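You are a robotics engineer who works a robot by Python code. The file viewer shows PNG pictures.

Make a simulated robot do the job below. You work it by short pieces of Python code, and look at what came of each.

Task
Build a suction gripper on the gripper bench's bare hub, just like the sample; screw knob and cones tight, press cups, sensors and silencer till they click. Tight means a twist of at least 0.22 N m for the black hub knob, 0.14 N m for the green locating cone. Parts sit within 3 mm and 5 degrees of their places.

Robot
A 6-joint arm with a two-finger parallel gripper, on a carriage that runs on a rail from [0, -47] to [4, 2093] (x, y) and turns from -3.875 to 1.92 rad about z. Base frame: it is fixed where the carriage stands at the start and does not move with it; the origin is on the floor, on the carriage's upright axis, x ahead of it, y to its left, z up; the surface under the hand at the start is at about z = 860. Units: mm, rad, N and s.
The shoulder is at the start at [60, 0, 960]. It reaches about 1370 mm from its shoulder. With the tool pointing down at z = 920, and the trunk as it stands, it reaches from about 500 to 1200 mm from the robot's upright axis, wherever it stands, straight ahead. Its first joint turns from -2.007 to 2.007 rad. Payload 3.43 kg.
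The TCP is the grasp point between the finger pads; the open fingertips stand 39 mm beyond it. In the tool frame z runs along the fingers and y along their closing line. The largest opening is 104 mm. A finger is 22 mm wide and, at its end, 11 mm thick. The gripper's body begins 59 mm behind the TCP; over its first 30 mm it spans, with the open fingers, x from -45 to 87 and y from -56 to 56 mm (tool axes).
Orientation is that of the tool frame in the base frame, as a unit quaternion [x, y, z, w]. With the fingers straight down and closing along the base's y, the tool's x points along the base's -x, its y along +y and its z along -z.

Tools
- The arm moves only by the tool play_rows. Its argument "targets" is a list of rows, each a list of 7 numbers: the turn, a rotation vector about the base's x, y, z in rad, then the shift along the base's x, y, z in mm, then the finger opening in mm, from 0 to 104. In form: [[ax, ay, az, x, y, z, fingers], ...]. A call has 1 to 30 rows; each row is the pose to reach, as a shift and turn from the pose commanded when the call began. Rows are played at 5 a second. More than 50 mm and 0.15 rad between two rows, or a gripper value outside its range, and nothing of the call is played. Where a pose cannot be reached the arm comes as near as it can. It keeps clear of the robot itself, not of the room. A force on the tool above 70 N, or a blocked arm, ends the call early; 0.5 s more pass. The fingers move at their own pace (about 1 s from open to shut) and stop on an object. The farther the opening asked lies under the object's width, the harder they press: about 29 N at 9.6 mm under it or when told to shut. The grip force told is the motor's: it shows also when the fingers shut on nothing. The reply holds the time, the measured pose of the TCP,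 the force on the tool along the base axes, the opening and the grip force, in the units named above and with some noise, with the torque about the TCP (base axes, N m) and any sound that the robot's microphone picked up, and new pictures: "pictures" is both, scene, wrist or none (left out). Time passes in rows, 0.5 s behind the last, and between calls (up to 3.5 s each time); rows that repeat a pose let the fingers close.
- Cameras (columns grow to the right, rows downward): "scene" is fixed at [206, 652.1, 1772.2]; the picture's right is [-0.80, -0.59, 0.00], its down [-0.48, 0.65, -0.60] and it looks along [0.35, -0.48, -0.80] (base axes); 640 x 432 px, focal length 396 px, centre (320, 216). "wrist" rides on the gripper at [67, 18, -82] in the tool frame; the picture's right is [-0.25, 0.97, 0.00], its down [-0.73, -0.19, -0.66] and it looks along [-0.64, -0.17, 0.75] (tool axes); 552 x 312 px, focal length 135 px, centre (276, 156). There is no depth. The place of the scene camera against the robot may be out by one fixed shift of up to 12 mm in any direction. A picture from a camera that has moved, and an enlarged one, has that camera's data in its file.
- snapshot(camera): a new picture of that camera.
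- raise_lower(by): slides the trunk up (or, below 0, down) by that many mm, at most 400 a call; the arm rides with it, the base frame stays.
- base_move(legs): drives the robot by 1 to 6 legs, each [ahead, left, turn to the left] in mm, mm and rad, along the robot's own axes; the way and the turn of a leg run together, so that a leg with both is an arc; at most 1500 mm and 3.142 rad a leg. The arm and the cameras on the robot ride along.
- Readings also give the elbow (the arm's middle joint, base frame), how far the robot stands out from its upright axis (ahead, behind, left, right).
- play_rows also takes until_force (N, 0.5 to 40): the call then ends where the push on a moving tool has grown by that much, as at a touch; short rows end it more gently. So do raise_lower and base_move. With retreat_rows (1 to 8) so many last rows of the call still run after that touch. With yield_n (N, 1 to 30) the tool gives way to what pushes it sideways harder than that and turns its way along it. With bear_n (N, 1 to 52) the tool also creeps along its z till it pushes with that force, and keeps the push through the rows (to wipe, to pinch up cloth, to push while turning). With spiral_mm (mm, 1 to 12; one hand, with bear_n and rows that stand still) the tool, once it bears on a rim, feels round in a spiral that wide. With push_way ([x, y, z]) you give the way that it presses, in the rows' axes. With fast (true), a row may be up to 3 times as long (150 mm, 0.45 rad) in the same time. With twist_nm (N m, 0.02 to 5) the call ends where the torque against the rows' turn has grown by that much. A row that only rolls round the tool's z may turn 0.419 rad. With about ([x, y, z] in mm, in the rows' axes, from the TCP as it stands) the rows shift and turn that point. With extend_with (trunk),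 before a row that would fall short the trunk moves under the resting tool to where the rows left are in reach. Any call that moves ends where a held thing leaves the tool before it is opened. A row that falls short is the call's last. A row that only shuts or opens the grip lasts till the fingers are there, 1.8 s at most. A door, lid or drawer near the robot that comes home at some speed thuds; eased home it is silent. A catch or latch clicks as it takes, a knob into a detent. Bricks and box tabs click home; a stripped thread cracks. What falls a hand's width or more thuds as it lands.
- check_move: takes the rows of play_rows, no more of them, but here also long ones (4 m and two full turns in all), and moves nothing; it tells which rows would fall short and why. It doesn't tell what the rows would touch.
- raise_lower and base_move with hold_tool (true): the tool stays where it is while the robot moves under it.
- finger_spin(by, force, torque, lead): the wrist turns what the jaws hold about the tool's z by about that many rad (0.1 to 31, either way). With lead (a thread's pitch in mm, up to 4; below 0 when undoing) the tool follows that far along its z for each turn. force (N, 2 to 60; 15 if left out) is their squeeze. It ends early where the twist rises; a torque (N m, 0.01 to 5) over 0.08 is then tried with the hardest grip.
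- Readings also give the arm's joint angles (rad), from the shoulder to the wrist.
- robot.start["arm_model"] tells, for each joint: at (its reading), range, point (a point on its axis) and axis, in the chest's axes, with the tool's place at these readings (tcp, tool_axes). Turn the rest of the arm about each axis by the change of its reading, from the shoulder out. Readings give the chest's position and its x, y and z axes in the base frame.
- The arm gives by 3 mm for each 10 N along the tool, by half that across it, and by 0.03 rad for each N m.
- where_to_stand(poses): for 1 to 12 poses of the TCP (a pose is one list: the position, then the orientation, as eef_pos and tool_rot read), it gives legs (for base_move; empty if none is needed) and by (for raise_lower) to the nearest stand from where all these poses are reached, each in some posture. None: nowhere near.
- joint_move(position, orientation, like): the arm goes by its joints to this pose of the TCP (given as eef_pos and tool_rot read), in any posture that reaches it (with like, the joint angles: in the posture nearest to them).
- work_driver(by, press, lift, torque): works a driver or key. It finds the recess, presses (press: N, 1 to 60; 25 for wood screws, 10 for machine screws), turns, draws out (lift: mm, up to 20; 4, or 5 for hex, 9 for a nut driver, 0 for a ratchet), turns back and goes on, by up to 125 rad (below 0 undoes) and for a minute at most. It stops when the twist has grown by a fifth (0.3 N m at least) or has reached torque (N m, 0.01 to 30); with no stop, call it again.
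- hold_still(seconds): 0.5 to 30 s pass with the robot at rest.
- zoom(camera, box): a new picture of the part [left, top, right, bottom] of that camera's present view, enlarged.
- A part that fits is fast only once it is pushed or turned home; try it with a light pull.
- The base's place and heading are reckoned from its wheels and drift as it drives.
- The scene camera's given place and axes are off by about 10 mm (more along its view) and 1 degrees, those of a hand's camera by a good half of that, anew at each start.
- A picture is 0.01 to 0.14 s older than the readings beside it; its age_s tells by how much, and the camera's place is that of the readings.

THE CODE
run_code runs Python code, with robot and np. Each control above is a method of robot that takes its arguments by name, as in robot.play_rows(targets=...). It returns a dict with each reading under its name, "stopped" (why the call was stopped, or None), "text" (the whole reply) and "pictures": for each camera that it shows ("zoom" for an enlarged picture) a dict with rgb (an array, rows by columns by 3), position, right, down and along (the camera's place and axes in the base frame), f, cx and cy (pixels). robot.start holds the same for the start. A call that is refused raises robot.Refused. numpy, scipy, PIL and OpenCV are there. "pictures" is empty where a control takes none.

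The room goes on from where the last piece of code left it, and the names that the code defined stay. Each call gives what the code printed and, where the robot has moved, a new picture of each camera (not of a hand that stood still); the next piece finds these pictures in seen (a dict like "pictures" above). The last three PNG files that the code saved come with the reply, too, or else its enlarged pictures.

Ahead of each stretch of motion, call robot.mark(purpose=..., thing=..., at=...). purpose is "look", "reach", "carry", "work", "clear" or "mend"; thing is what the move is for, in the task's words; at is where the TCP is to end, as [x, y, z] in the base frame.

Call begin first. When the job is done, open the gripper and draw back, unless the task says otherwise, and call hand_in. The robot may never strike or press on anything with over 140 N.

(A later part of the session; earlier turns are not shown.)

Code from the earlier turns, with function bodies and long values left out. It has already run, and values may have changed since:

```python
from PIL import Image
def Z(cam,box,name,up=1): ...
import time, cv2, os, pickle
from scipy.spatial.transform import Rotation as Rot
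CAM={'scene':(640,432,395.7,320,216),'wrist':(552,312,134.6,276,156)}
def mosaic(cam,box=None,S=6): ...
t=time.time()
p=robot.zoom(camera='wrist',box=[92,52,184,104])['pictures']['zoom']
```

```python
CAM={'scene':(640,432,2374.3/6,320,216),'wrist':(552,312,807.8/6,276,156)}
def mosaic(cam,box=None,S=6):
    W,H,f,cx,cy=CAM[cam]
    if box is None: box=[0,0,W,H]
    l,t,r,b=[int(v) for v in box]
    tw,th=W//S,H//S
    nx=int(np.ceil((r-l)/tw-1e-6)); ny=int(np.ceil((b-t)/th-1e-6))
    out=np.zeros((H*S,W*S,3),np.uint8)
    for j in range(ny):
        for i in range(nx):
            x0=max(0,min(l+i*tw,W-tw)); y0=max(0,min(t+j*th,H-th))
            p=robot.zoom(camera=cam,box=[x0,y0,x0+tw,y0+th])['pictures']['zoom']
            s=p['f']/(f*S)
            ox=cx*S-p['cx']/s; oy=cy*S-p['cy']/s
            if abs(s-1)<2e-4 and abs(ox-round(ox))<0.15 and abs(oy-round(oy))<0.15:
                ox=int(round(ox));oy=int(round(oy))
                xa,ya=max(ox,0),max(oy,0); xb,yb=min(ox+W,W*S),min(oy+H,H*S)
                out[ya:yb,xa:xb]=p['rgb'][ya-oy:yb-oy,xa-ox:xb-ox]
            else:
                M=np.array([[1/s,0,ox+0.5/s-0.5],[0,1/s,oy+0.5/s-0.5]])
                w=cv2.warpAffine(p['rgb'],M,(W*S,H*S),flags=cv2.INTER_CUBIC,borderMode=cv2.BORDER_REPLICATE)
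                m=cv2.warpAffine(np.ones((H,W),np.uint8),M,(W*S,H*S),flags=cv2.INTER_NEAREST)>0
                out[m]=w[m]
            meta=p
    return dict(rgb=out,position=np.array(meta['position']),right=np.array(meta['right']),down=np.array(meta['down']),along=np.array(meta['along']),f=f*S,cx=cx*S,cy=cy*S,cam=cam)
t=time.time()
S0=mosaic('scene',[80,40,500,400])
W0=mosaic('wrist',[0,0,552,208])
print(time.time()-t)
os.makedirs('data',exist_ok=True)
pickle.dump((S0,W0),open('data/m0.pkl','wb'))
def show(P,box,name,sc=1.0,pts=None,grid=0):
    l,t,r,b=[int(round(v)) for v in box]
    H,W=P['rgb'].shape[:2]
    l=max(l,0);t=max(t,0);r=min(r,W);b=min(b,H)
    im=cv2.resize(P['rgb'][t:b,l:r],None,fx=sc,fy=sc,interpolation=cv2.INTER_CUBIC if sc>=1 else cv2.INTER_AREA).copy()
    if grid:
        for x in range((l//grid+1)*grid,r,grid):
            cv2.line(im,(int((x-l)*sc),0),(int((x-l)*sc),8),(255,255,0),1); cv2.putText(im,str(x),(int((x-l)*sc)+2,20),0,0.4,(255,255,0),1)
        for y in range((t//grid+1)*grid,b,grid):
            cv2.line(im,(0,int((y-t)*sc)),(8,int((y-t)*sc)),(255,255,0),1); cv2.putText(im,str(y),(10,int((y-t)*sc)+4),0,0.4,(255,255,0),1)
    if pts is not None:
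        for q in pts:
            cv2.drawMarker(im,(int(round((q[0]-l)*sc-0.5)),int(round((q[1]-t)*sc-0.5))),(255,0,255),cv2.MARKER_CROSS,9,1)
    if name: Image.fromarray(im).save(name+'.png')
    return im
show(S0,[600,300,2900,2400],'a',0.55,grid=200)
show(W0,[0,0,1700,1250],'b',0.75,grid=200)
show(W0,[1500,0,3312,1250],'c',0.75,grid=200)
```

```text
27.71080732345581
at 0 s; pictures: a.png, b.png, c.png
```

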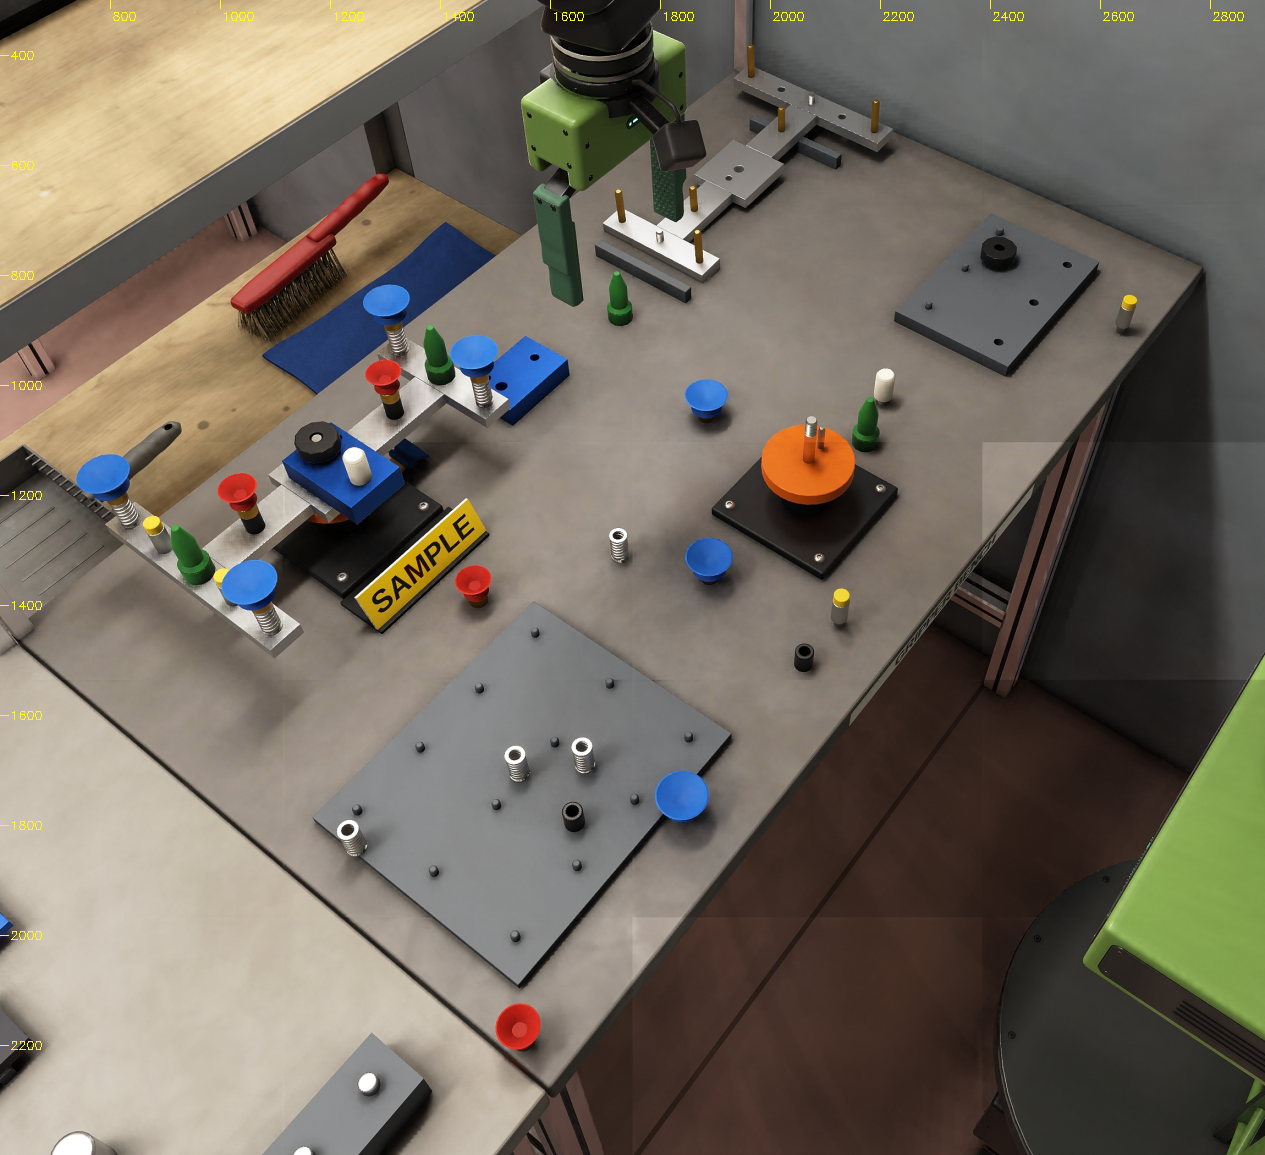

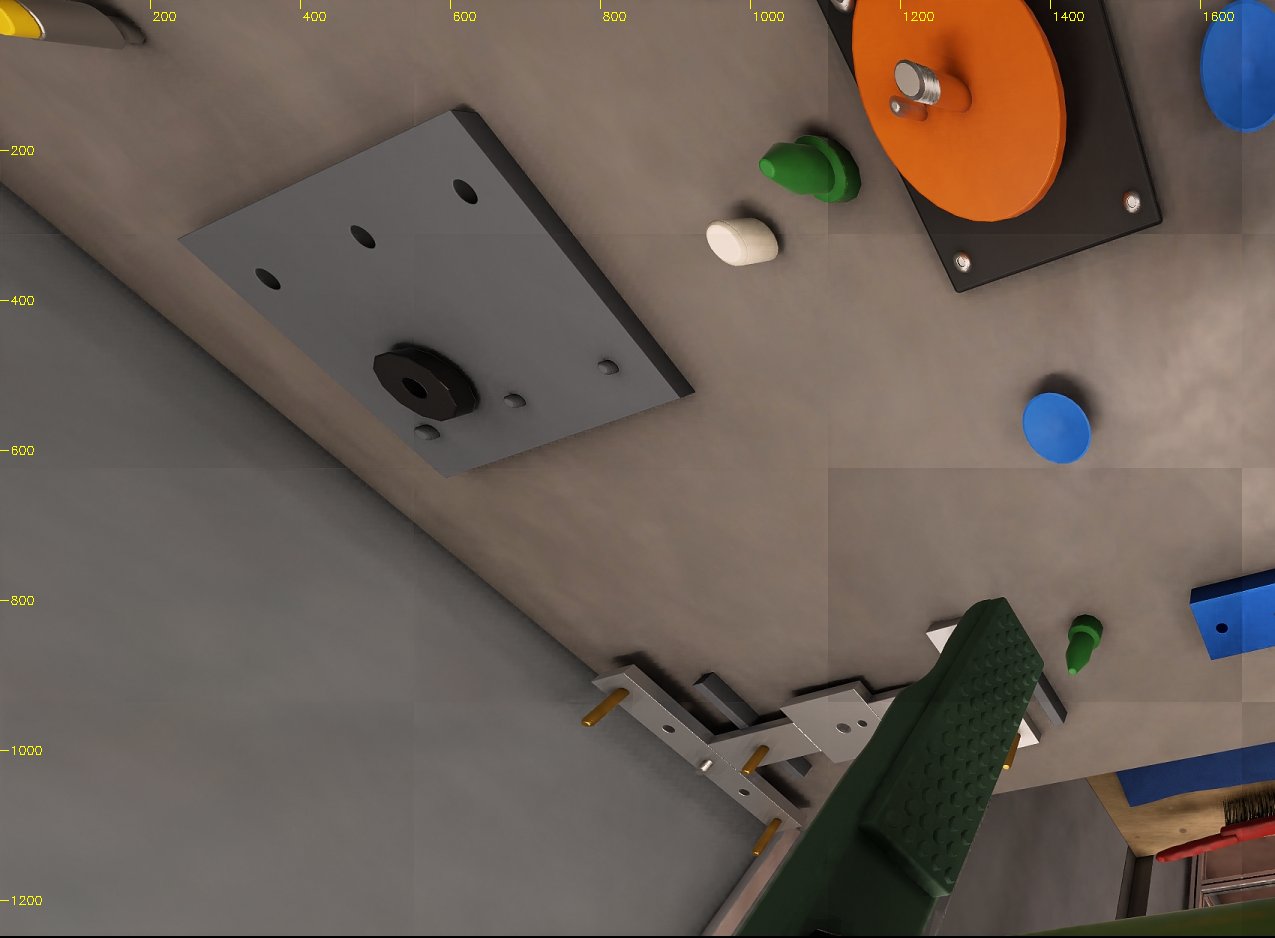

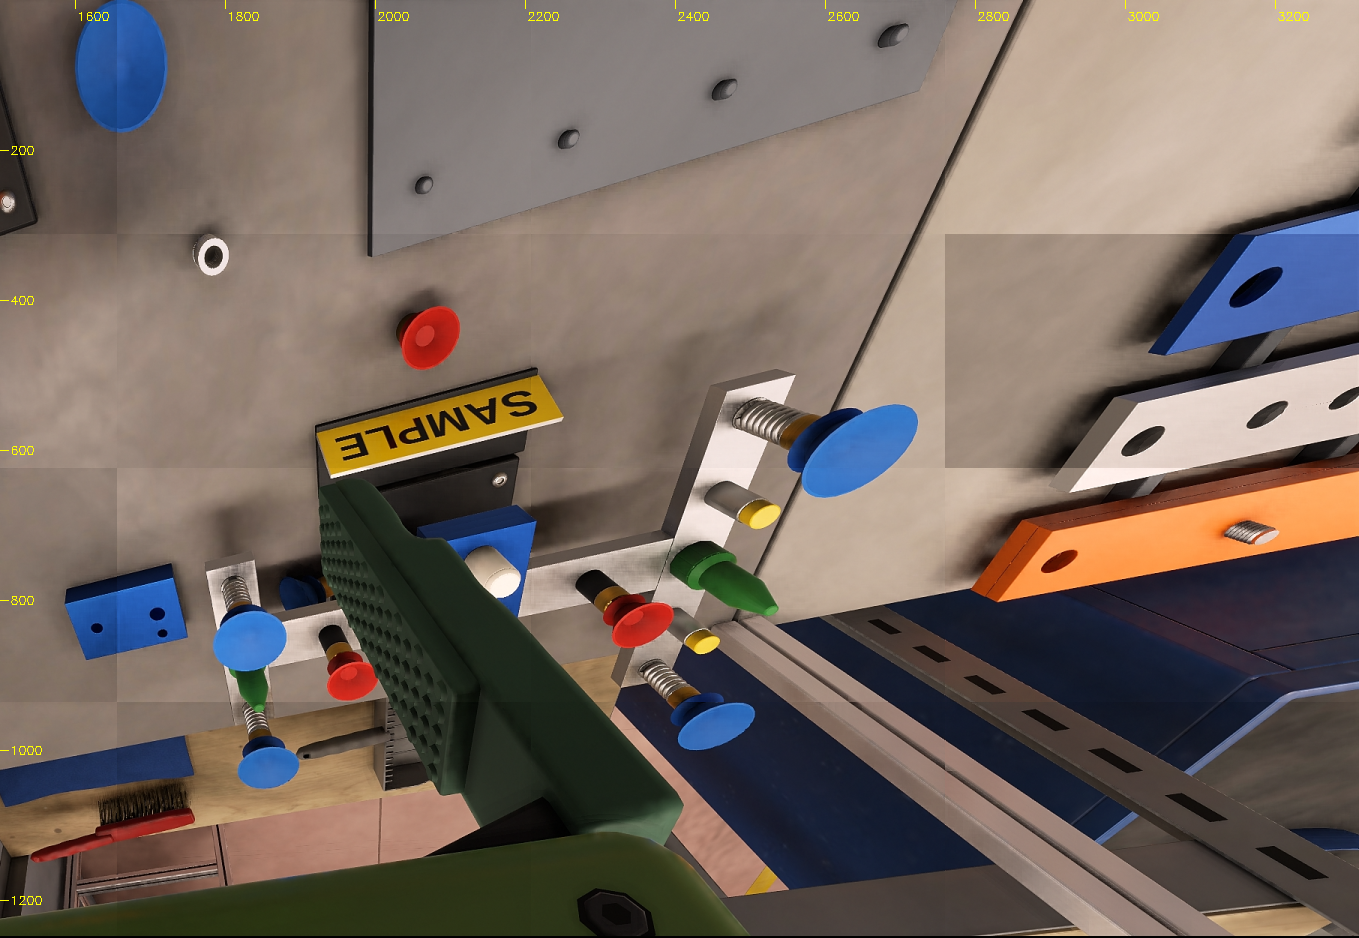

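```python
def A_(x,y): return (600+x/0.55,300+y/0.55)
def B_(x,y): return (x/0.75,y/0.75)
def C_(x,y): return (1500+x/0.75,y/0.75)
def blob(P,q,R=30,tol=30):
    x,y=int(q[0]),int(q[1]); H,W=P['rgb'].shape[:2]
    l,t=max(x-R,0),max(y-R,0)
    pa=P['rgb'][t:y+R,l:x+R].astype(np.float32)
    U=4
    pb=cv2.resize(cv2.GaussianBlur(pa,(0,0),0.6),None,fx=U,fy=U,interpolation=cv2.INTER_CUBIC)
    cx_,cy_=(x-l)*U+2,(y-t)*U+2
    c=np.median(pb[cy_-4:cy_+5,cx_-4:cx_+5].reshape(-1,3),0)
    m=(np.linalg.norm(pb-c,axis=2)<tol).astype(np.uint8)
    n,lab=cv2.connectedComponents(m,connectivity=4)
    mm=(lab==lab[cy_,cx_]).astype(np.uint8)
    cs,_=cv2.findContours(mm,cv2.RETR_EXTERNAL,cv2.CHAIN_APPROX_NONE)
    c=max(cs,key=len)[:,0,:].astype(float)
    c=(c+0.5)/U+[l,t]
    e=cv2.fitEllipse(c.astype(np.float32)) if len(c)>5 else ((q[0],q[1]),(1,1),0)
    return np.array(e[0]),e,c
def sheet(items,name,R=30,sc=3,cols=7):
    # items: (label,P,point,contour or None)
    tiles=[]
    for it in items:
        lab,P,q=it[:3]
        x,y=int(round(q[0])),int(round(q[1]))
        pad=np.pad(P['rgb'][max(y-R,0):y+R,max(x-R,0):x+R],((max(R-y,0),0),(max(R-x,0),0),(0,0)))
        pad=np.pad(pad,((0,2*R-pad.shape[0]),(0,2*R-pad.shape[1]),(0,0)))
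        im=cv2.resize(pad,None,fx=sc,fy=sc,interpolation=cv2.INTER_CUBIC).copy()
        if len(it)>3 and it[3] is not None:
            for u in it[3][::3]:
                a,b=int((u[0]-x+R)*sc),int((u[1]-y+R)*sc)
                if 0<=a<im.shape[1] and 0<=b<im.shape[0]: im[b,a]=(0,255,255)
        cv2.drawMarker(im,(int(round((q[0]-x+R)*sc-.5)),int(round((q[1]-y+R)*sc-.5))),(255,0,255),cv2.MARKER_CROSS,7,1)
        cv2.putText(im,lab,(2,12),0,0.42,(255,255,0),1)
        im[-1]=0;im[:,-1]=0
        tiles.append(im)
    while len(tiles)%cols: tiles.append(np.zeros_like(tiles[0]))
    Image.fromarray(np.vstack([np.hstack(tiles[i:i+cols]) for i in range(0,len(tiles),cols)])).save(name+'.png')
F={
'th1':(A_(1067,265),B_(268,279),45),'th2':(A_(1034,302),B_(363,237),45),'th3':(A_(998,342),B_(465,191),45),
'knob':(A_(999,248),B_(414,388),22),
'stud':(A_(812,421),B_(908,76),30),'pin':(A_(822,429),B_(896,106),45),
'hs1':(A_(729,504),B_(1132,201),0),
'cone1':(A_(616,274),B_(1073,670),22),'cone2':(A_(870,400),B_(766,166),22),
'sil':(A_(885,375),B_(724,242),20),
'bh3':(A_(534,357),C_(97,628),60),'bh1':(A_(501,386),C_(157,614),60),
'fh1':(A_(842,117),B_(669,729),0),'fh2':(A_(782,90),B_(744,792),0),'fc':(A_(739,169),B_(843,728),0),'fp':(A_(728,178),B_(862,723),0),
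'spr1':(A_(618,535),C_(213,256),0),
'scone1':(A_(177,527),C_(773,609),22),'scone2':(A_(430,327),C_(259,709),22),'ssen1':(A_(153,523),C_(762,514),25),'ss1':(A_(342,577),C_(499,480),0),
'tc1':(A_(533,602),C_(372,256),0),'tc2':(A_(314,820),C_(919,91),0),
}
items=[];OBS0={}
for k,(a,b,tol) in F.items():
    o=[]
    for P,q,s in((S0,a,'S'),(W0,b,'W')):
        c=None
        if tol: q,e,c=blob(P,q,34,tol)
        items.append((k+s,P,q,c)); o.append(np.array(q))
    OBS0[k]=o
sheet(items[:24],'a',R=30,sc=3.5,cols=6);sheet(items[24:],'b',R=21,sc=5,cols=6)
```

```text
at 0 s; pictures: a.png, b.png
```

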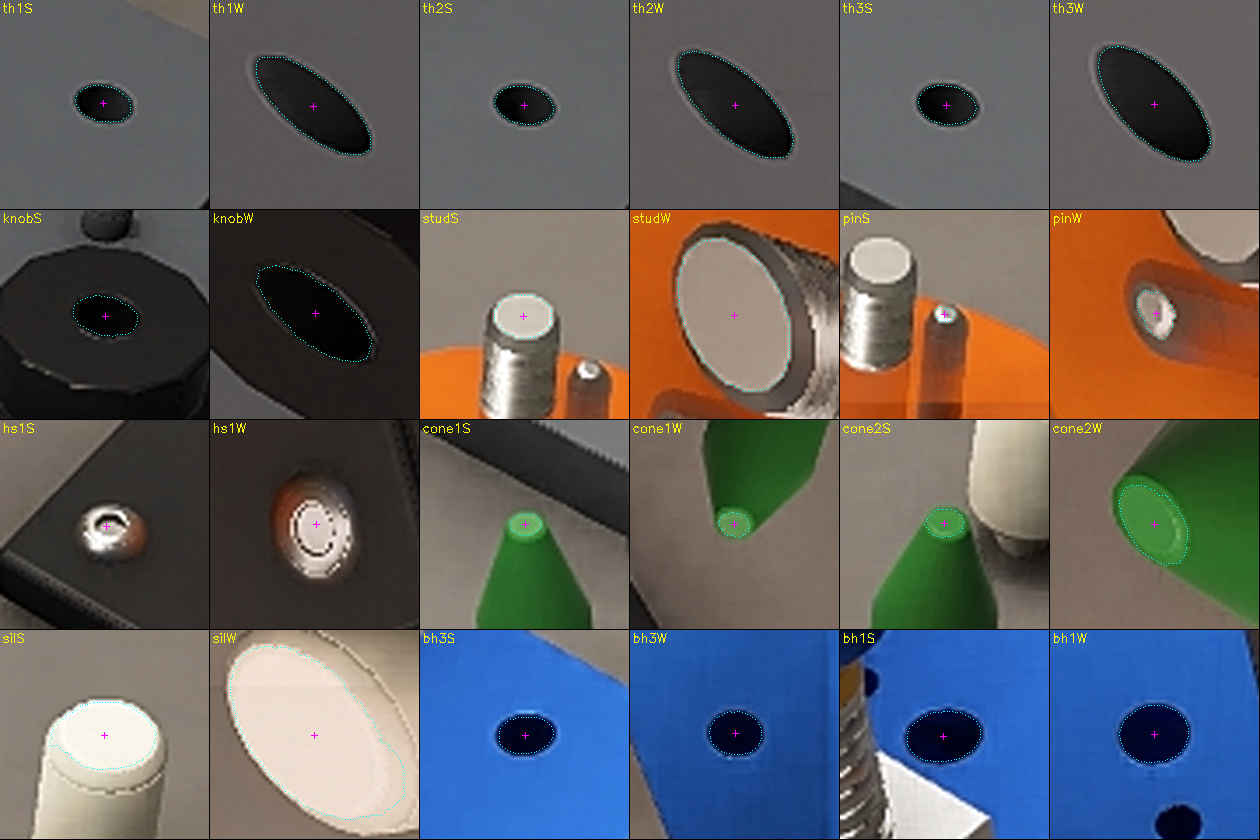

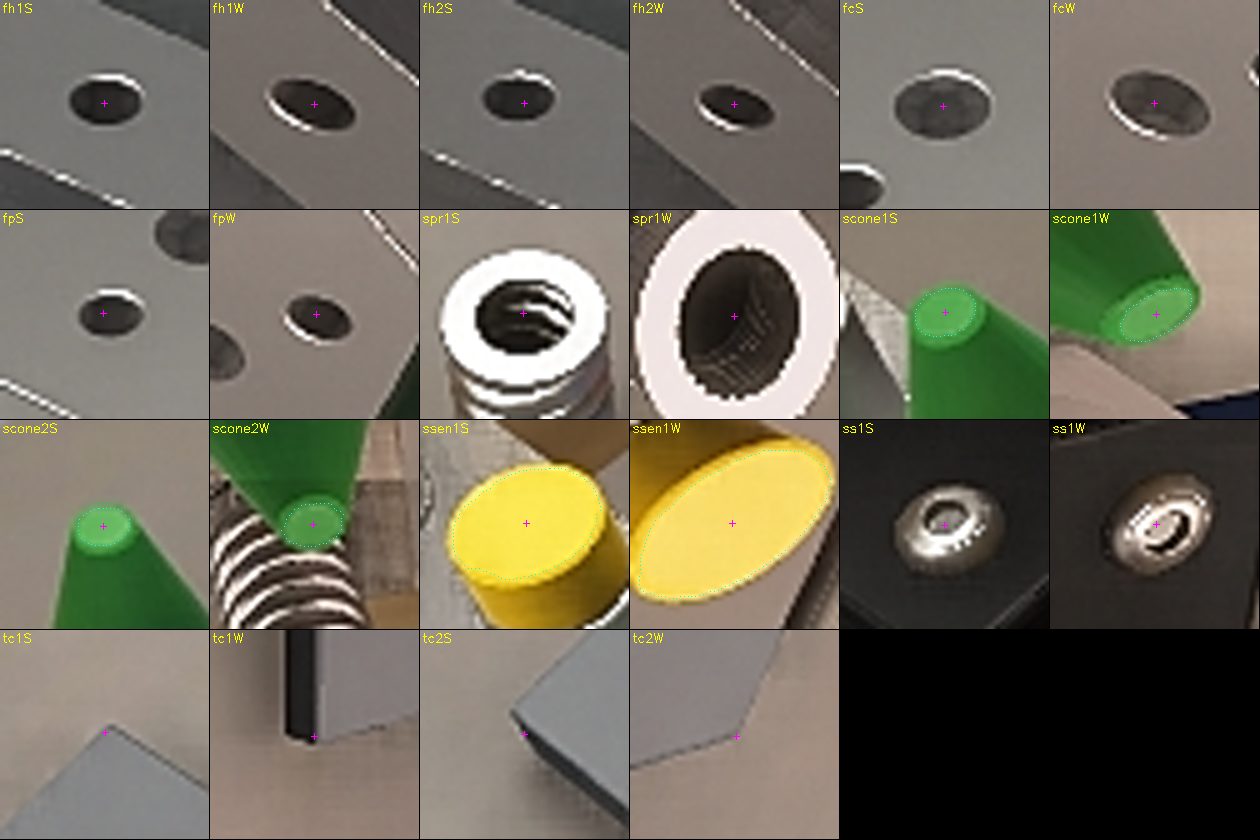

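```python
cor={'fh1':((.4,-.6),(-.4,.2)),'fh2':((-1,-1),(.4,.6)),'fc':((0,-.2),(1.2,.4)),'fp':((1.6,0),(.4,.8)),'spr1':((.2,1),(1.2,1.4)),
'ss1':((0,-1.4),(2,1.2)),'tc1':((.8,-1.4),(.6,1.4)),'tc2':((-2.6,-4.6),(0,0)),'hs1':((.6,-1.1),(-.3,1.1)),'sil':((0.5,-0.5),(-2.5,-3))}
for k,(a,b) in cor.items():
    OBS0[k]=[OBS0[k][0]+a,OBS0[k][1]+b]
from scipy.optimize import least_squares
def Rc(P):
    M=np.array([P['right'],P['down'],P['along']],float).T
    U,_,Vt=np.linalg.svd(M); return U@Vt
CAL={'scene':np.zeros(6),'wrist':np.zeros(6)}  # offsets in the camera's own axes
def campose(P,cal=None):
    cal=cal or CAL
    if '_R' not in P: P['_R']=Rc(P)
    R=P['_R']; c=cal[P['cam']]
    pos=np.array(P['position'],float)+R@c[:3]; R2=R@Rot.from_rotvec(c[3:]).as_matrix()
    d=P.get('dpose')
    if d is not None:
        pos=pos+d[:3]; R2=Rot.from_rotvec(d[3:]).as_matrix()@R2
    return pos,R2
def proj(P,X,cal=None):
    o,R=campose(P,cal); v=(np.asarray(X,float)-o)@R
    return np.stack([P['cx']+P['f']*v[...,0]/v[...,2],P['cy']+P['f']*v[...,1]/v[...,2]],-1)
def ray(P,q,cal=None):
    o,R=campose(P,cal); q=np.asarray(q,float)
    d=np.stack([(q[...,0]-P['cx'])/P['f'],(q[...,1]-P['cy'])/P['f'],np.ones(q.shape[:-1])],-1)@R.T
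    return o,d/np.linalg.norm(d,axis=-1,keepdims=True)
def onz(P,q,z,cal=None):
    o,d=ray(P,q,cal); return o+d*((z-o[2])/d[...,2])[...,None]
def tri(obs,cal=None):
    A=np.zeros((3,3));b=np.zeros(3)
    for P,q in obs:
        o,d=ray(P,q,cal); M=np.eye(3)-np.outer(d,d); A+=M;b+=M@o
    return np.linalg.solve(A,b)
OBS={k:[(S0,v[0]),(W0,v[1])] for k,v in OBS0.items()}
np.set_printoptions(precision=1,suppress=True,linewidth=160)
for k,o in OBS.items():
    X=tri(o); print(k,X,[ (proj(P,X)-q) for P,q in o])
```

```text
th1 [ 539.3 -394.1  857.3] [array([-1.7,  5.7]), array([-9.2,  3.9])]
th2 [ 539.4 -320.3  859.6] [array([-2.7,  6.3]), array([-11.4,   3.3])]
th3 [ 539.7 -246.5  862.5] [array([-3.8,  6.5]), array([-13.4,   2. ])]
knob [ 601.5 -356.5  874.2] [array([-1.8,  6.1]), array([-8.5,  4.4])]
stud [580.3  31.5 972.9] [array([-6.6,  3.6]), array([-15.8,  -6.5])]
pin [580.5  13.6 946. ] [array([-6.5,  3.7]), array([-14.4,  -5.5])]
hs1 [627.5  79.5 878.2] [array([-4.4,  0.7]), array([-5.5, -4. ])]
cone1 [835.3 -29.8 954.7] [array([-1. , -0.5]), array([-0.6, -1. ])]
cone2 [578.3 -63.5 915. ] [array([-6.4,  5.3]), array([-15.5,  -2.6])]
sil [ 592.1 -115.1  895.8] [array([-5.9,  5.9]), array([-14.4,  -0.6])]
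bh3 [864.   59.7 899.9] [array([1. , 0.7]), array([0.5, 1.1])]
bh1 [866.4 103.2 896.1] [array([1.7, 1.3]), array([0.8, 1.9])]
fh1 [ 875.6 -484.6  846.4] [array([0.4, 1.7]), array([-0.4,  1.5])]
fh2 [ 980.2 -509.8  829.1] [array([-0.9, -1.2]), array([-0.2, -1.2])]
fc [ 956.2 -390.3  791.2] [array([-0.3,  5.4]), array([-2.7,  3.7])]
fp [ 950.2 -360.5  798.5] [array([-1.6,  6.5]), array([-4.3,  4. ])]
spr1 [673.6 172.4 894.9] [array([-1.2, -0.2]), array([-1.1, -1.3])]
scone1 [887.3 418.9 993.3] [array([7.4, 8.3]), array([ 2.1, 11.2])]
scone2 [879.6 154.8 999.8] [array([4.1, 5.6]), array([1. , 7.2])]
ssen1 [871.6 425.4 985.2] [array([69.4, 58.3]), array([30.9, 87.3])]
ss1 [838.8 333.3 877. ] [array([4.8, 3.5]), array([1.8, 5.4])]
tc1 [698.  254.4 871.8] [array([1.3, 0.4]), array([0.9, 1.5])]
tc2 [701.  497.1 867.3] [array([6.7, 3.1]), array([2.4, 8.9])]
at 0 s; pictures: none, as the robot has not moved
```

```python
q,_,_=blob(W0,C_(702,641),34,25); OBS['ssen1'][1]=(W0,q)
q,_,_=blob(W0,C_(762,514),34,25); 
LEVEL=[['th1','th2','th3'],['tc1','tc2'],['bh1','bh3'],['scone1','scone2'],['hs1','ss1'],['cone1','cone2']]
PTS={}
SIG={}
VIEWS=[]
def bundle(verbose=True,extra=None,views=None):
    keys=[k for k in OBS if len(OBS[k])>=2]
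    vs=[]
    for k in keys:
        for P,q in OBS[k]:
            if P['cam']=='wrist' and not any(P is v for v in vs): vs.append(P)
    X0=[PTS[k] if k in PTS else tri(OBS[k]) for k in keys]
    x0=np.concatenate([CAL['scene'],CAL['wrist']]+[P.get('dpose',np.zeros(6)) for P in vs]+X0)
    nv=len(vs); idx={k:i for i,k in enumerate(keys)}
    groups={}
    for k in keys:
        for P,q in OBS[k]:
            g=groups.setdefault(id(P),[P,[],[],[]]); g[1].append(idx[k]); g[2].append(q); g[3].append(SIG.get(k,0.7)*P.get('sig',1))
    for g in groups.values(): g[2]=np.array(g[2]); g[3]=np.array(g[3])[:,None]
    def res(x):
        cal={'scene':x[:6],'wrist':x[6:12]}
        for i,P in enumerate(vs): P['dpose']=x[12+6*i:18+6*i]
        X=x[12+6*nv:].reshape(-1,3)
        r=[x[:3]/10,x[3:6]/0.015,x[6:9]/5,x[9:12]/0.009]
        dp=x[12:12+6*nv].reshape(-1,6)
        r+= [(dp[:,:3]/0.4).ravel(),(dp[:,3:]/0.0012).ravel()]
        for P,ii,qq,ss in groups.values(): r.append(((proj(P,X[ii],cal)-qq)/ss).ravel())
        for L in LEVEL:
            L=[idx[k] for k in L if k in idx]
            if len(L)>1: z=X[L,2]; r.append((z-z.mean())/0.2)
        if extra: r.append(np.atleast_1d(extra({k:X[i] for k,i in idx.items()},cal)))
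        return np.concatenate(r)
    s=least_squares(res,x0,loss='soft_l1',f_scale=2,x_scale='jac')
    x=s.x; res(x)
    CAL['scene']=x[:6].copy();CAL['wrist']=x[6:12].copy()
    for P in vs: P['dpose']=P['dpose'].copy()
    X=x[12+6*nv:].reshape(-1,3)
    cov=np.linalg.pinv(s.jac.T@s.jac); sd=np.sqrt(np.diag(cov))
    for k,i in idx.items(): PTS[k]=X[i].copy()
    print('cost',s.cost,'scene',CAL['scene'][:3],np.degrees(CAL['scene'][3:]),'wrist',CAL['wrist'][:3],np.round(np.degrees(CAL['wrist'][3:]),2).tolist(),'sd',sd[6:9])
    if verbose:
        for k,i in idx.items():
            if verbose is True or k in verbose:
                print(k,X[i],'sd',sd[12+6*nv+3*i:15+6*nv+3*i],'res',[round(float(np.linalg.norm(proj(P,X[i])-q)),1) for P,q in OBS[k]])
bundle()
```

```text
cost 2.11125951477615 scene [ 2.8 10.6  3. ] [ 0.2 -0.3 -0.3] wrist [-0.4  2.6 -0.5] [0.13, -0.08, 0.24] sd [4.7 4.8 4.9]
th1 [ 539.8 -378.4  866.1] sd [6.7 9.6 8.3] res [0.1, 0.1]
th2 [ 540.  -308.4  866.1] sd [6.4 8.7 8.3] res [0.1, 0.0]
th3 [ 540.3 -238.5  866.1] sd [6.1 7.9 8.3] res [0.0, 0.0]
knob [ 600.7 -340.4  883.6] sd [6.5 9.1 8.1] res [0.0, 0.0]
stud [580.9  31.1 964.7] sd [5.1 5.4 7.2] res [0.1, 0.0]
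pin [581.3  13.2 938.1] sd [5.2 5.5 7.4] res [0.2, 0.1]
hs1 [629.4  79.2 866.3] sd [5.2 5.1 8.2] res [0.3, 0.2]
cone1 [866.6 -55.8 910.2] sd [7.1 6.5 7.8] res [0.2, 0.2]
cone2 [579.1 -62.7 910.1] sd [5.4 6.1 7.8] res [0.1, 0.0]
sil [ 592.8 -113.2  892.9] sd [5.6 6.6 8. ] res [0.0, 0.0]
bh3 [880.6  53.2 875.1] sd [6.9 5.8 8.2] res [0.0, 0.0]
bh1 [880.2 100.2 875.1] sd [6.9 5.5 8.2] res [0.0, 0.0]
fh1 [ 851.  -427.6  884.3] sd [ 8.1 11.   8.7] res [0.2, 0.2]
fh2 [ 934.7 -428.3  884.8] sd [ 9.1 11.9  9.4] res [0.2, 0.2]
fc [ 895.9 -294.9  874.1] sd [ 9.  11.5 10.8] res [0.0, 0.0]
fp [ 895.  -275.3  874.5] sd [ 9.2 11.6 11.2] res [0.0, 0.0]
spr1 [676.6 174.1 882.4] sd [5.3 4.8 8. ] res [0.2, 0.1]
scone1 [892.3 424.7 986. ] sd [6.9 5.9 7. ] res [0.1, 0.1]
scone2 [891.1 154.9 985.9] sd [6.8 5.3 7. ] res [0.2, 0.2]
ssen1 [934.2 424.5 960. ] sd [7.3 6.  7.3] res [0.3, 0.4]
ss1 [844.4 338.  866.3] sd [6.5 5.3 8.2] res [0.1, 0.2]
tc1 [700.9 257.9 860.7] sd [5.5 4.8 8.3] res [0.1, 0.1]
tc2 [702.  503.4 860.7] sd [5.8 6.1 8.3] res [0.3, 0.2]
at 0 s; pictures: none, as the robot has not moved
```

```python
from scipy.ndimage import map_coordinates
def basis(n):
    n=np.array(n,float);n/=np.linalg.norm(n)
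    u=np.array([1.,0,0])-n*n[0]
    if np.linalg.norm(u)<0.3: u=np.array([0,1.,0])-n*n[1]
    u/=np.linalg.norm(u); return u,np.cross(n,u),n
def circ(X,r,n=(0,0,1),N=72,arc=None):
    u,v,_=basis(n); a=np.linspace(0,2*np.pi,N,endpoint=False) if arc is None else np.linspace(arc[0],arc[1],N)
    return np.asarray(X,float)+r*(np.outer(np.cos(a),u)+np.outer(np.sin(a),v))
def samp(P,q):
    q=np.asarray(q)
    l,t=[max(int(v)-4,0) for v in q.reshape(-1,2).min(0)]; r,b=[int(v)+6 for v in q.reshape(-1,2).max(0)]
    sub=P['rgb'][t:b,l:r]
    if sub.size==0: return np.zeros(q.shape[:-1]+(3,))
    sub=cv2.GaussianBlur(sub.astype(np.float32),(0,0),0.7)
    return np.stack([map_coordinates(sub[...,c],[q[...,1]-.5-t,q[...,0]-.5-l],order=1,mode='nearest') for c in range(3)],-1)
def edges(P,q,nrm,w,feat=None):
    s=np.arange(-w,w+.01,0.25)
    g=samp(P,q[:,None,:]+s[None,:,None]*nrm[:,None,:])
    if feat is None: d=np.linalg.norm(g[:,4:]-g[:,:-4],axis=2)
    else:
        v=feat(g); d=np.maximum(v[:,:-4]-v[:,4:],0)   # feature falls going outward
    sm=s[2:-2]; d=d*np.exp(-0.5*(sm/(w*1.0))**2)
    i=d.argmax(1); return q+sm[i][:,None]*nrm,d.max(1)
def fitcircle(views,X,r,fixz=False,fixr=False,n=(0,0,1),ws=(8,4,2.5),feat=None,arc=None,N=72,fixxy=False):
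    X=np.array(X,float)
    free=[i for i in range(4) if not((i==2 and fixz) or (i==3 and fixr) or (i<2 and fixxy))]
    p=np.append(X,r)
    for w in ws:
        E=[]
        for P in views:
            q=proj(P,circ(p[:3],p[3],n,N,arc)); t=np.gradient(q,axis=0); nr=np.stack([t[:,1],-t[:,0]],1); nr/=np.linalg.norm(nr,axis=1,keepdims=True)
            nr*=np.sign(((q-proj(P,p[:3]))*nr).sum(1))[:,None]
            e,m=edges(P,q,nr,w,feat); wt=np.minimum(m/(np.percentile(m,60)+1e-6),1)
            E.append((P,e,nr,wt))
        def res(x):
            pp=p.copy();pp[free]=x
            return np.concatenate([((proj(P,circ(pp[:3],pp[3],n,N,arc))-e)*nr).sum(1)*wt for P,e,nr,wt in E])
        s=least_squares(res,p[free],loss='cauchy',f_scale=0.6); p[free]=s.x
    return p[:3],p[3],float(np.median(np.abs(s.fun)))
def csheet(items,name,cols=6,T=210,m=1.5):
    # items: (label,P,[3D polylines])
    tiles=[]
    for lab,P,Ls in items:
        qs=[proj(P,L) for L in Ls]; al=np.vstack(qs); c=(al.min(0)+al.max(0))/2; R=max((al.max(0)-al.min(0)).max()/2*m,12)
        sc=T/2/R
        M=np.array([[sc,0,T/2-(c[0]-.5)*sc-.5],[0,sc,T/2-(c[1]-.5)*sc-.5]])
        im=cv2.warpAffine(P['rgb'],M,(T,T),flags=cv2.INTER_CUBIC)
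        for q in qs:
            for u in (q-c)*sc+T/2:
                a,b=int(u[0]),int(u[1])
                if 0<=a<T and 0<=b<T: im[b,a]=(255,0,255); im[min(b+1,T-1),a]=(255,255,255)
        cv2.putText(im,lab,(2,12),0,0.42,(255,255,0),1); im[-1]=0;im[:,-1]=0
        tiles.append(im)
    while len(tiles)%cols: tiles.append(np.zeros_like(tiles[0]))
    Image.fromarray(np.vstack([np.hstack(tiles[i:i+cols]) for i in range(0,len(tiles),cols)])).save(name+'.png')
items=[]
for k,a,b,r in [('cupA',A_(706,397),B_(1057,428),20),('cupB',A_(709,557),B_(1246,65),20),('red1',A_(473,582),C_(431,338),15),
  ('Sb1',A_(104,473),C_(717,726),20),('Sb2',A_(250,580),C_(860,450),20),('Sb3',A_(387,299),C_(268,767),20),('Sb4',A_(475,352),C_(250,641),20),
  ('Sr1',A_(238,489),C_(642,625),15),('Sr2',A_(383,373),C_(352,681),15),('hub',A_(808,457),B_(960,85),40),('spr1',A_(618,535),C_(213,256),7.5)]:
    X=tri([(S0,a),(W0,b)])
    X,r,e=fitcircle([S0,W0],X,r)
    print(k,X,round(r,2),round(e,2))
    items+=[(k,S0,[circ(X,r)]),(k,W0,[circ(X,r)])]
csheet(items,'a')
```

```text
cupA [715.3  -0.1 882.8] 19.92 0.2
cupB [601.1 145.8 882.7] 19.92 0.2
red1 [742.6 281.8 883.1] 14.93 0.21
Sb1 [977.2 424.4 988.2] 19.96 0.2
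Sb2 [807.3 425.1 987.6] 19.93 0.16
Sb3 [943.3 154.6 987.8] 19.95 0.19
Sb4 [839.5 154.9 987.3] 20.0 0.17
Sr1 [892.1 367.8 977.9] 14.92 0.17
Sr2 [891.5 211.8 977.8] 14.94 0.2
hub [581.1  31.2 914.5] 39.92 0.16
spr1 [676.7 173.9 882.4] 7.67 0.21
at 0 s; pictures: a.png
```

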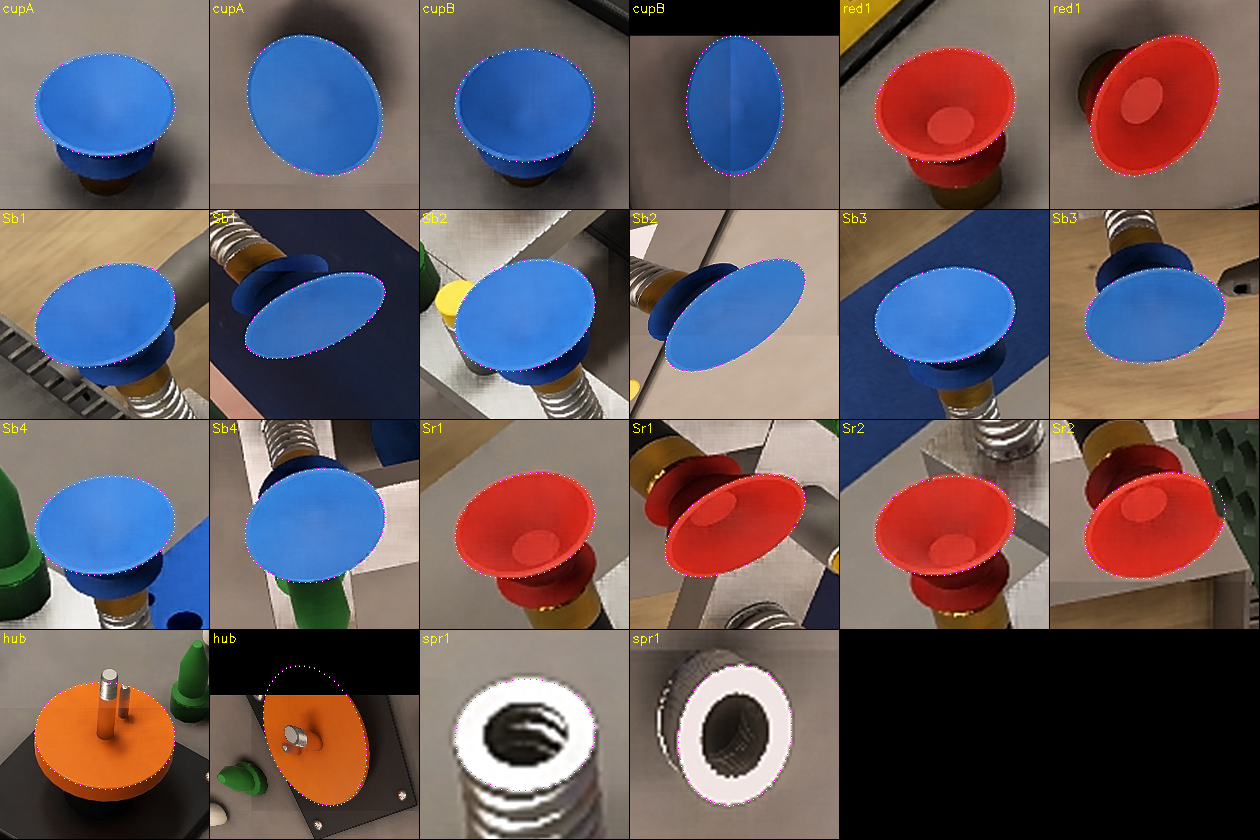

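```python
W0b=mosaic('wrist',[92,208,460,312]); W0['rgb'][208*6:]=W0b['rgb'][208*6:]
show(W0,[900,740,1500,1340],'a',2,grid=50)
show(W0,[1880,600,2480,1200],'b',2,grid=50)
show(S0,[1500,330,1950,900],'c',2,grid=50)
```

```text
at 0 s; pictures: a.png, b.png, c.png
```

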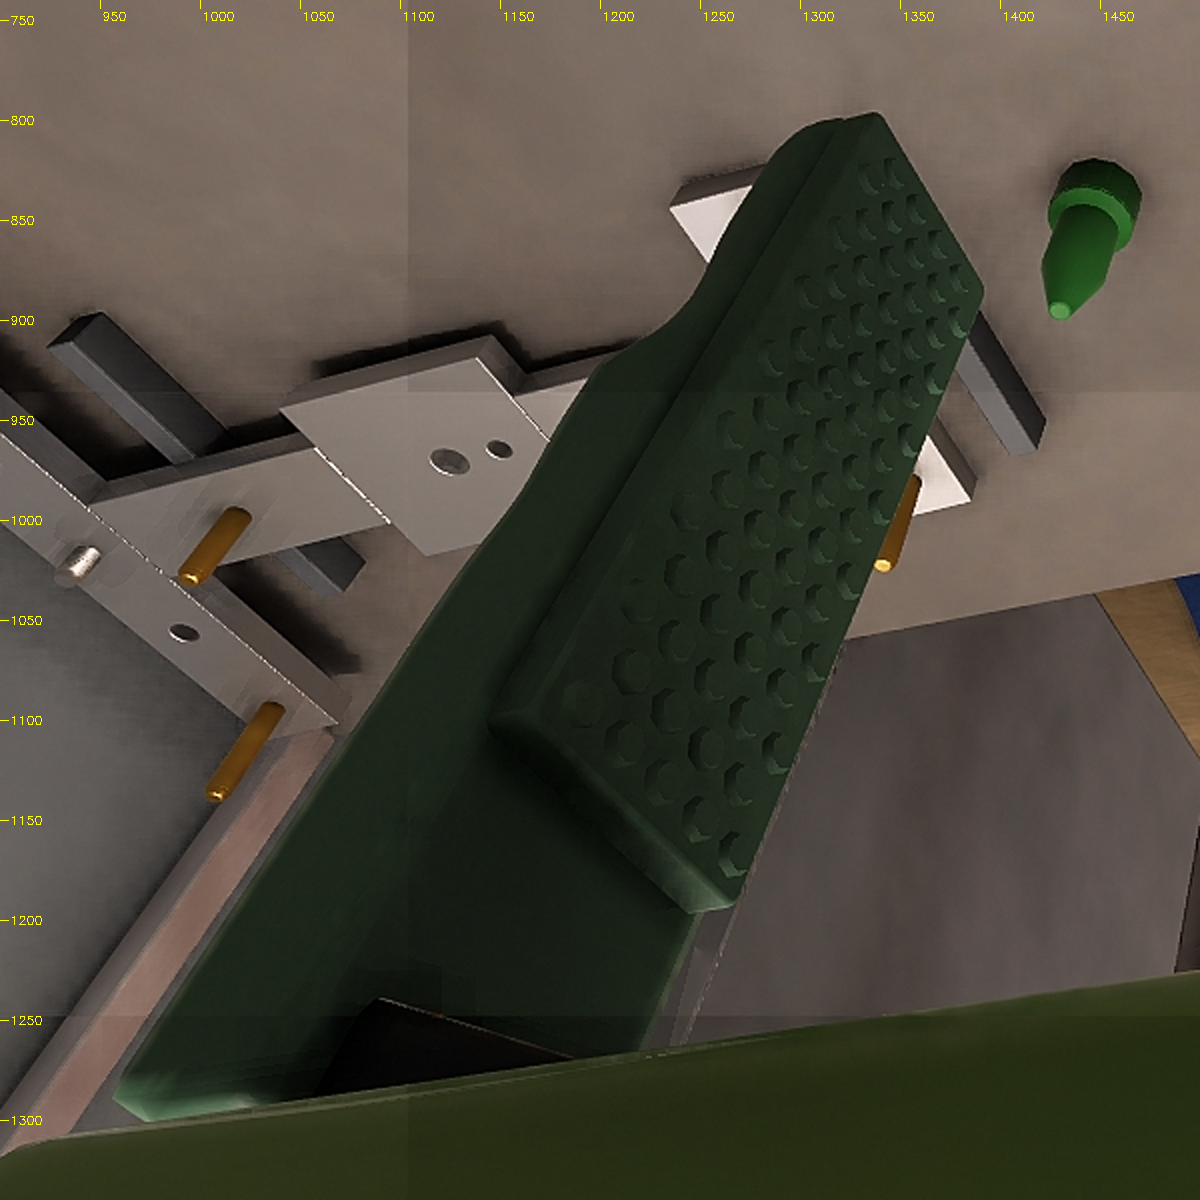

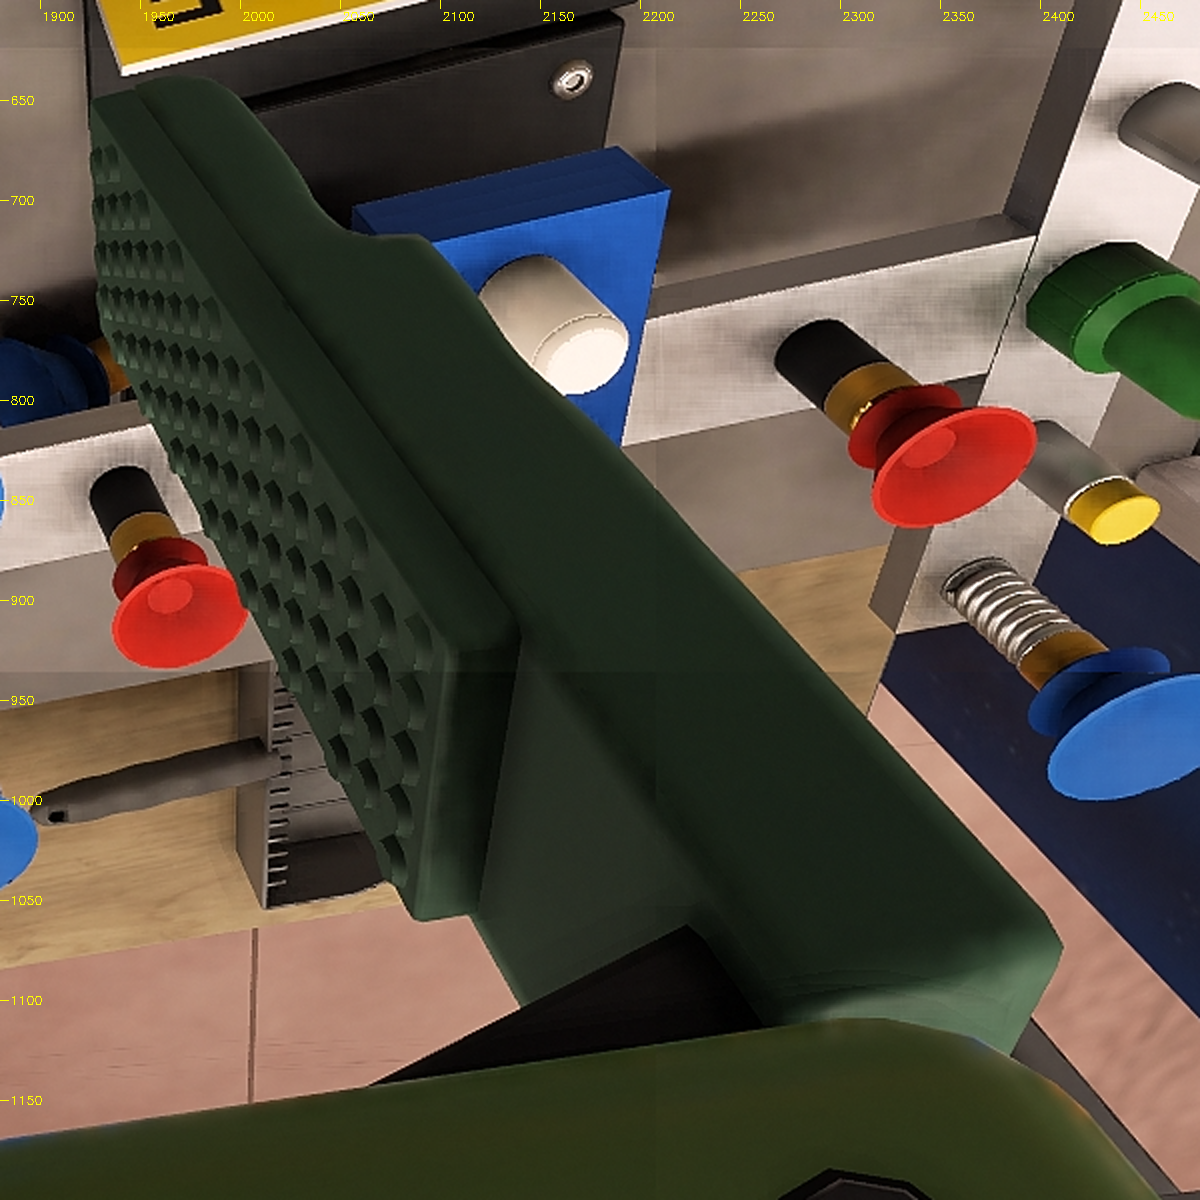

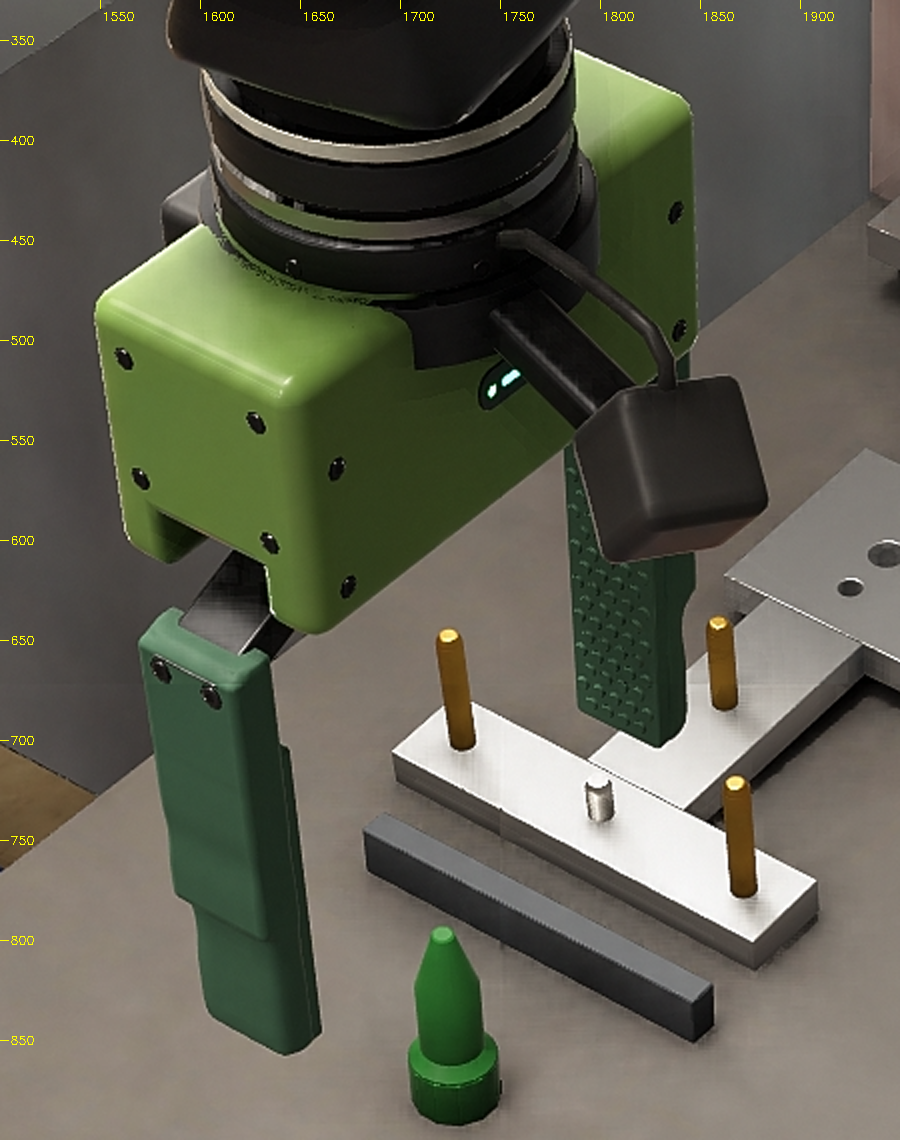

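```python
T0p=np.array([700.6,117.6,1175.7]); T0R=Rot.from_quat([0,1,0,0]).as_matrix()
W0['tp']=T0p;W0['tR']=T0R
def totool(P,q,y):
    o,d=ray(P,q); dp=P.get('dpose',np.zeros(6))
    o=T0R.T@(o-T0p-dp[:3]); d=T0R.T@d
    return o+d*(y-o[1])/d[1]
PAD={(1,-1,0):(1339,796),(-1,-1,0):(1393,885.5),(1,-1,1):(1167.5,1096),(-1,-1,1):(1267.5,1194),
     (1,1,0):(1926,649.5),(-1,1,0):(1930,762),(1,1,1):(2103.5,926),(-1,1,1):(2087.5,1060.5)}
for k,q in PAD.items(): print(k,totool(W0,q,52*k[1]))
SPAD={(-1,-1,0):(1789,684),(1,-1,0):(1828.5,704),(1,1,0):(1661,847.5)}
for k,q in SPAD.items(): print('S',k,totool(S0,q,52*k[1]))
for k,X,r in [('cupA',[715.3,-0.1,882.8],20),('cupB',[601.1,145.8,882.7],20),('red1',[742.6,281.8,883.1],15),('Sb1',[977.2,424.4,988.2],20),('Sb2',[807.3,425.1,987.6],20),('Sb3',[943.3,154.6,987.8],20),('Sb4',[839.5,154.9,987.3],20),('Sr1',[892.1,367.8,977.9],15),('Sr2',[891.5,211.8,977.8],15),('hub',[581.1,31.2,914.5],40)]:
    OBS[k]=[]
    for P in (S0,W0):
        Y,_,_=fitcircle([P],X,r,fixz=True,ws=(3,2)); OBS[k].append((P,proj(P,Y)))
    SIG[k]=0.4
LEVEL+= [['cupA','cupB','red1'],['Sb1','Sb2','Sb3','Sb4'],['Sr1','Sr2']]
im=show(W0,[600,1100,2700,1872],'a',0.6,grid=100)
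```

```text
(1, -1, 0) [ 11.8 -52.   32.4]
(-1, -1, 0) [ -7.4 -52.   32.4]
(1, -1, 1) [ 12.1 -52.  -29.5]
(-1, -1, 1) [ -7.2 -52.  -29.8]
(1, 1, 0) [-6.8 52.  72.1]
(-1, 1, 0) [-33.   52.   73.6]
(1, 1, 1) [ -7.8  52.  -10.6]
(-1, 1, 1) [-32.8  52.  -10.7]
S (-1, -1, 0) [ -9.  -52.   37.2]
S (1, -1, 0) [ 11.4 -52.   37.4]
S (1, 1, 0) [11.5 52.  38.3]
at 0 s; pictures: a.png
```

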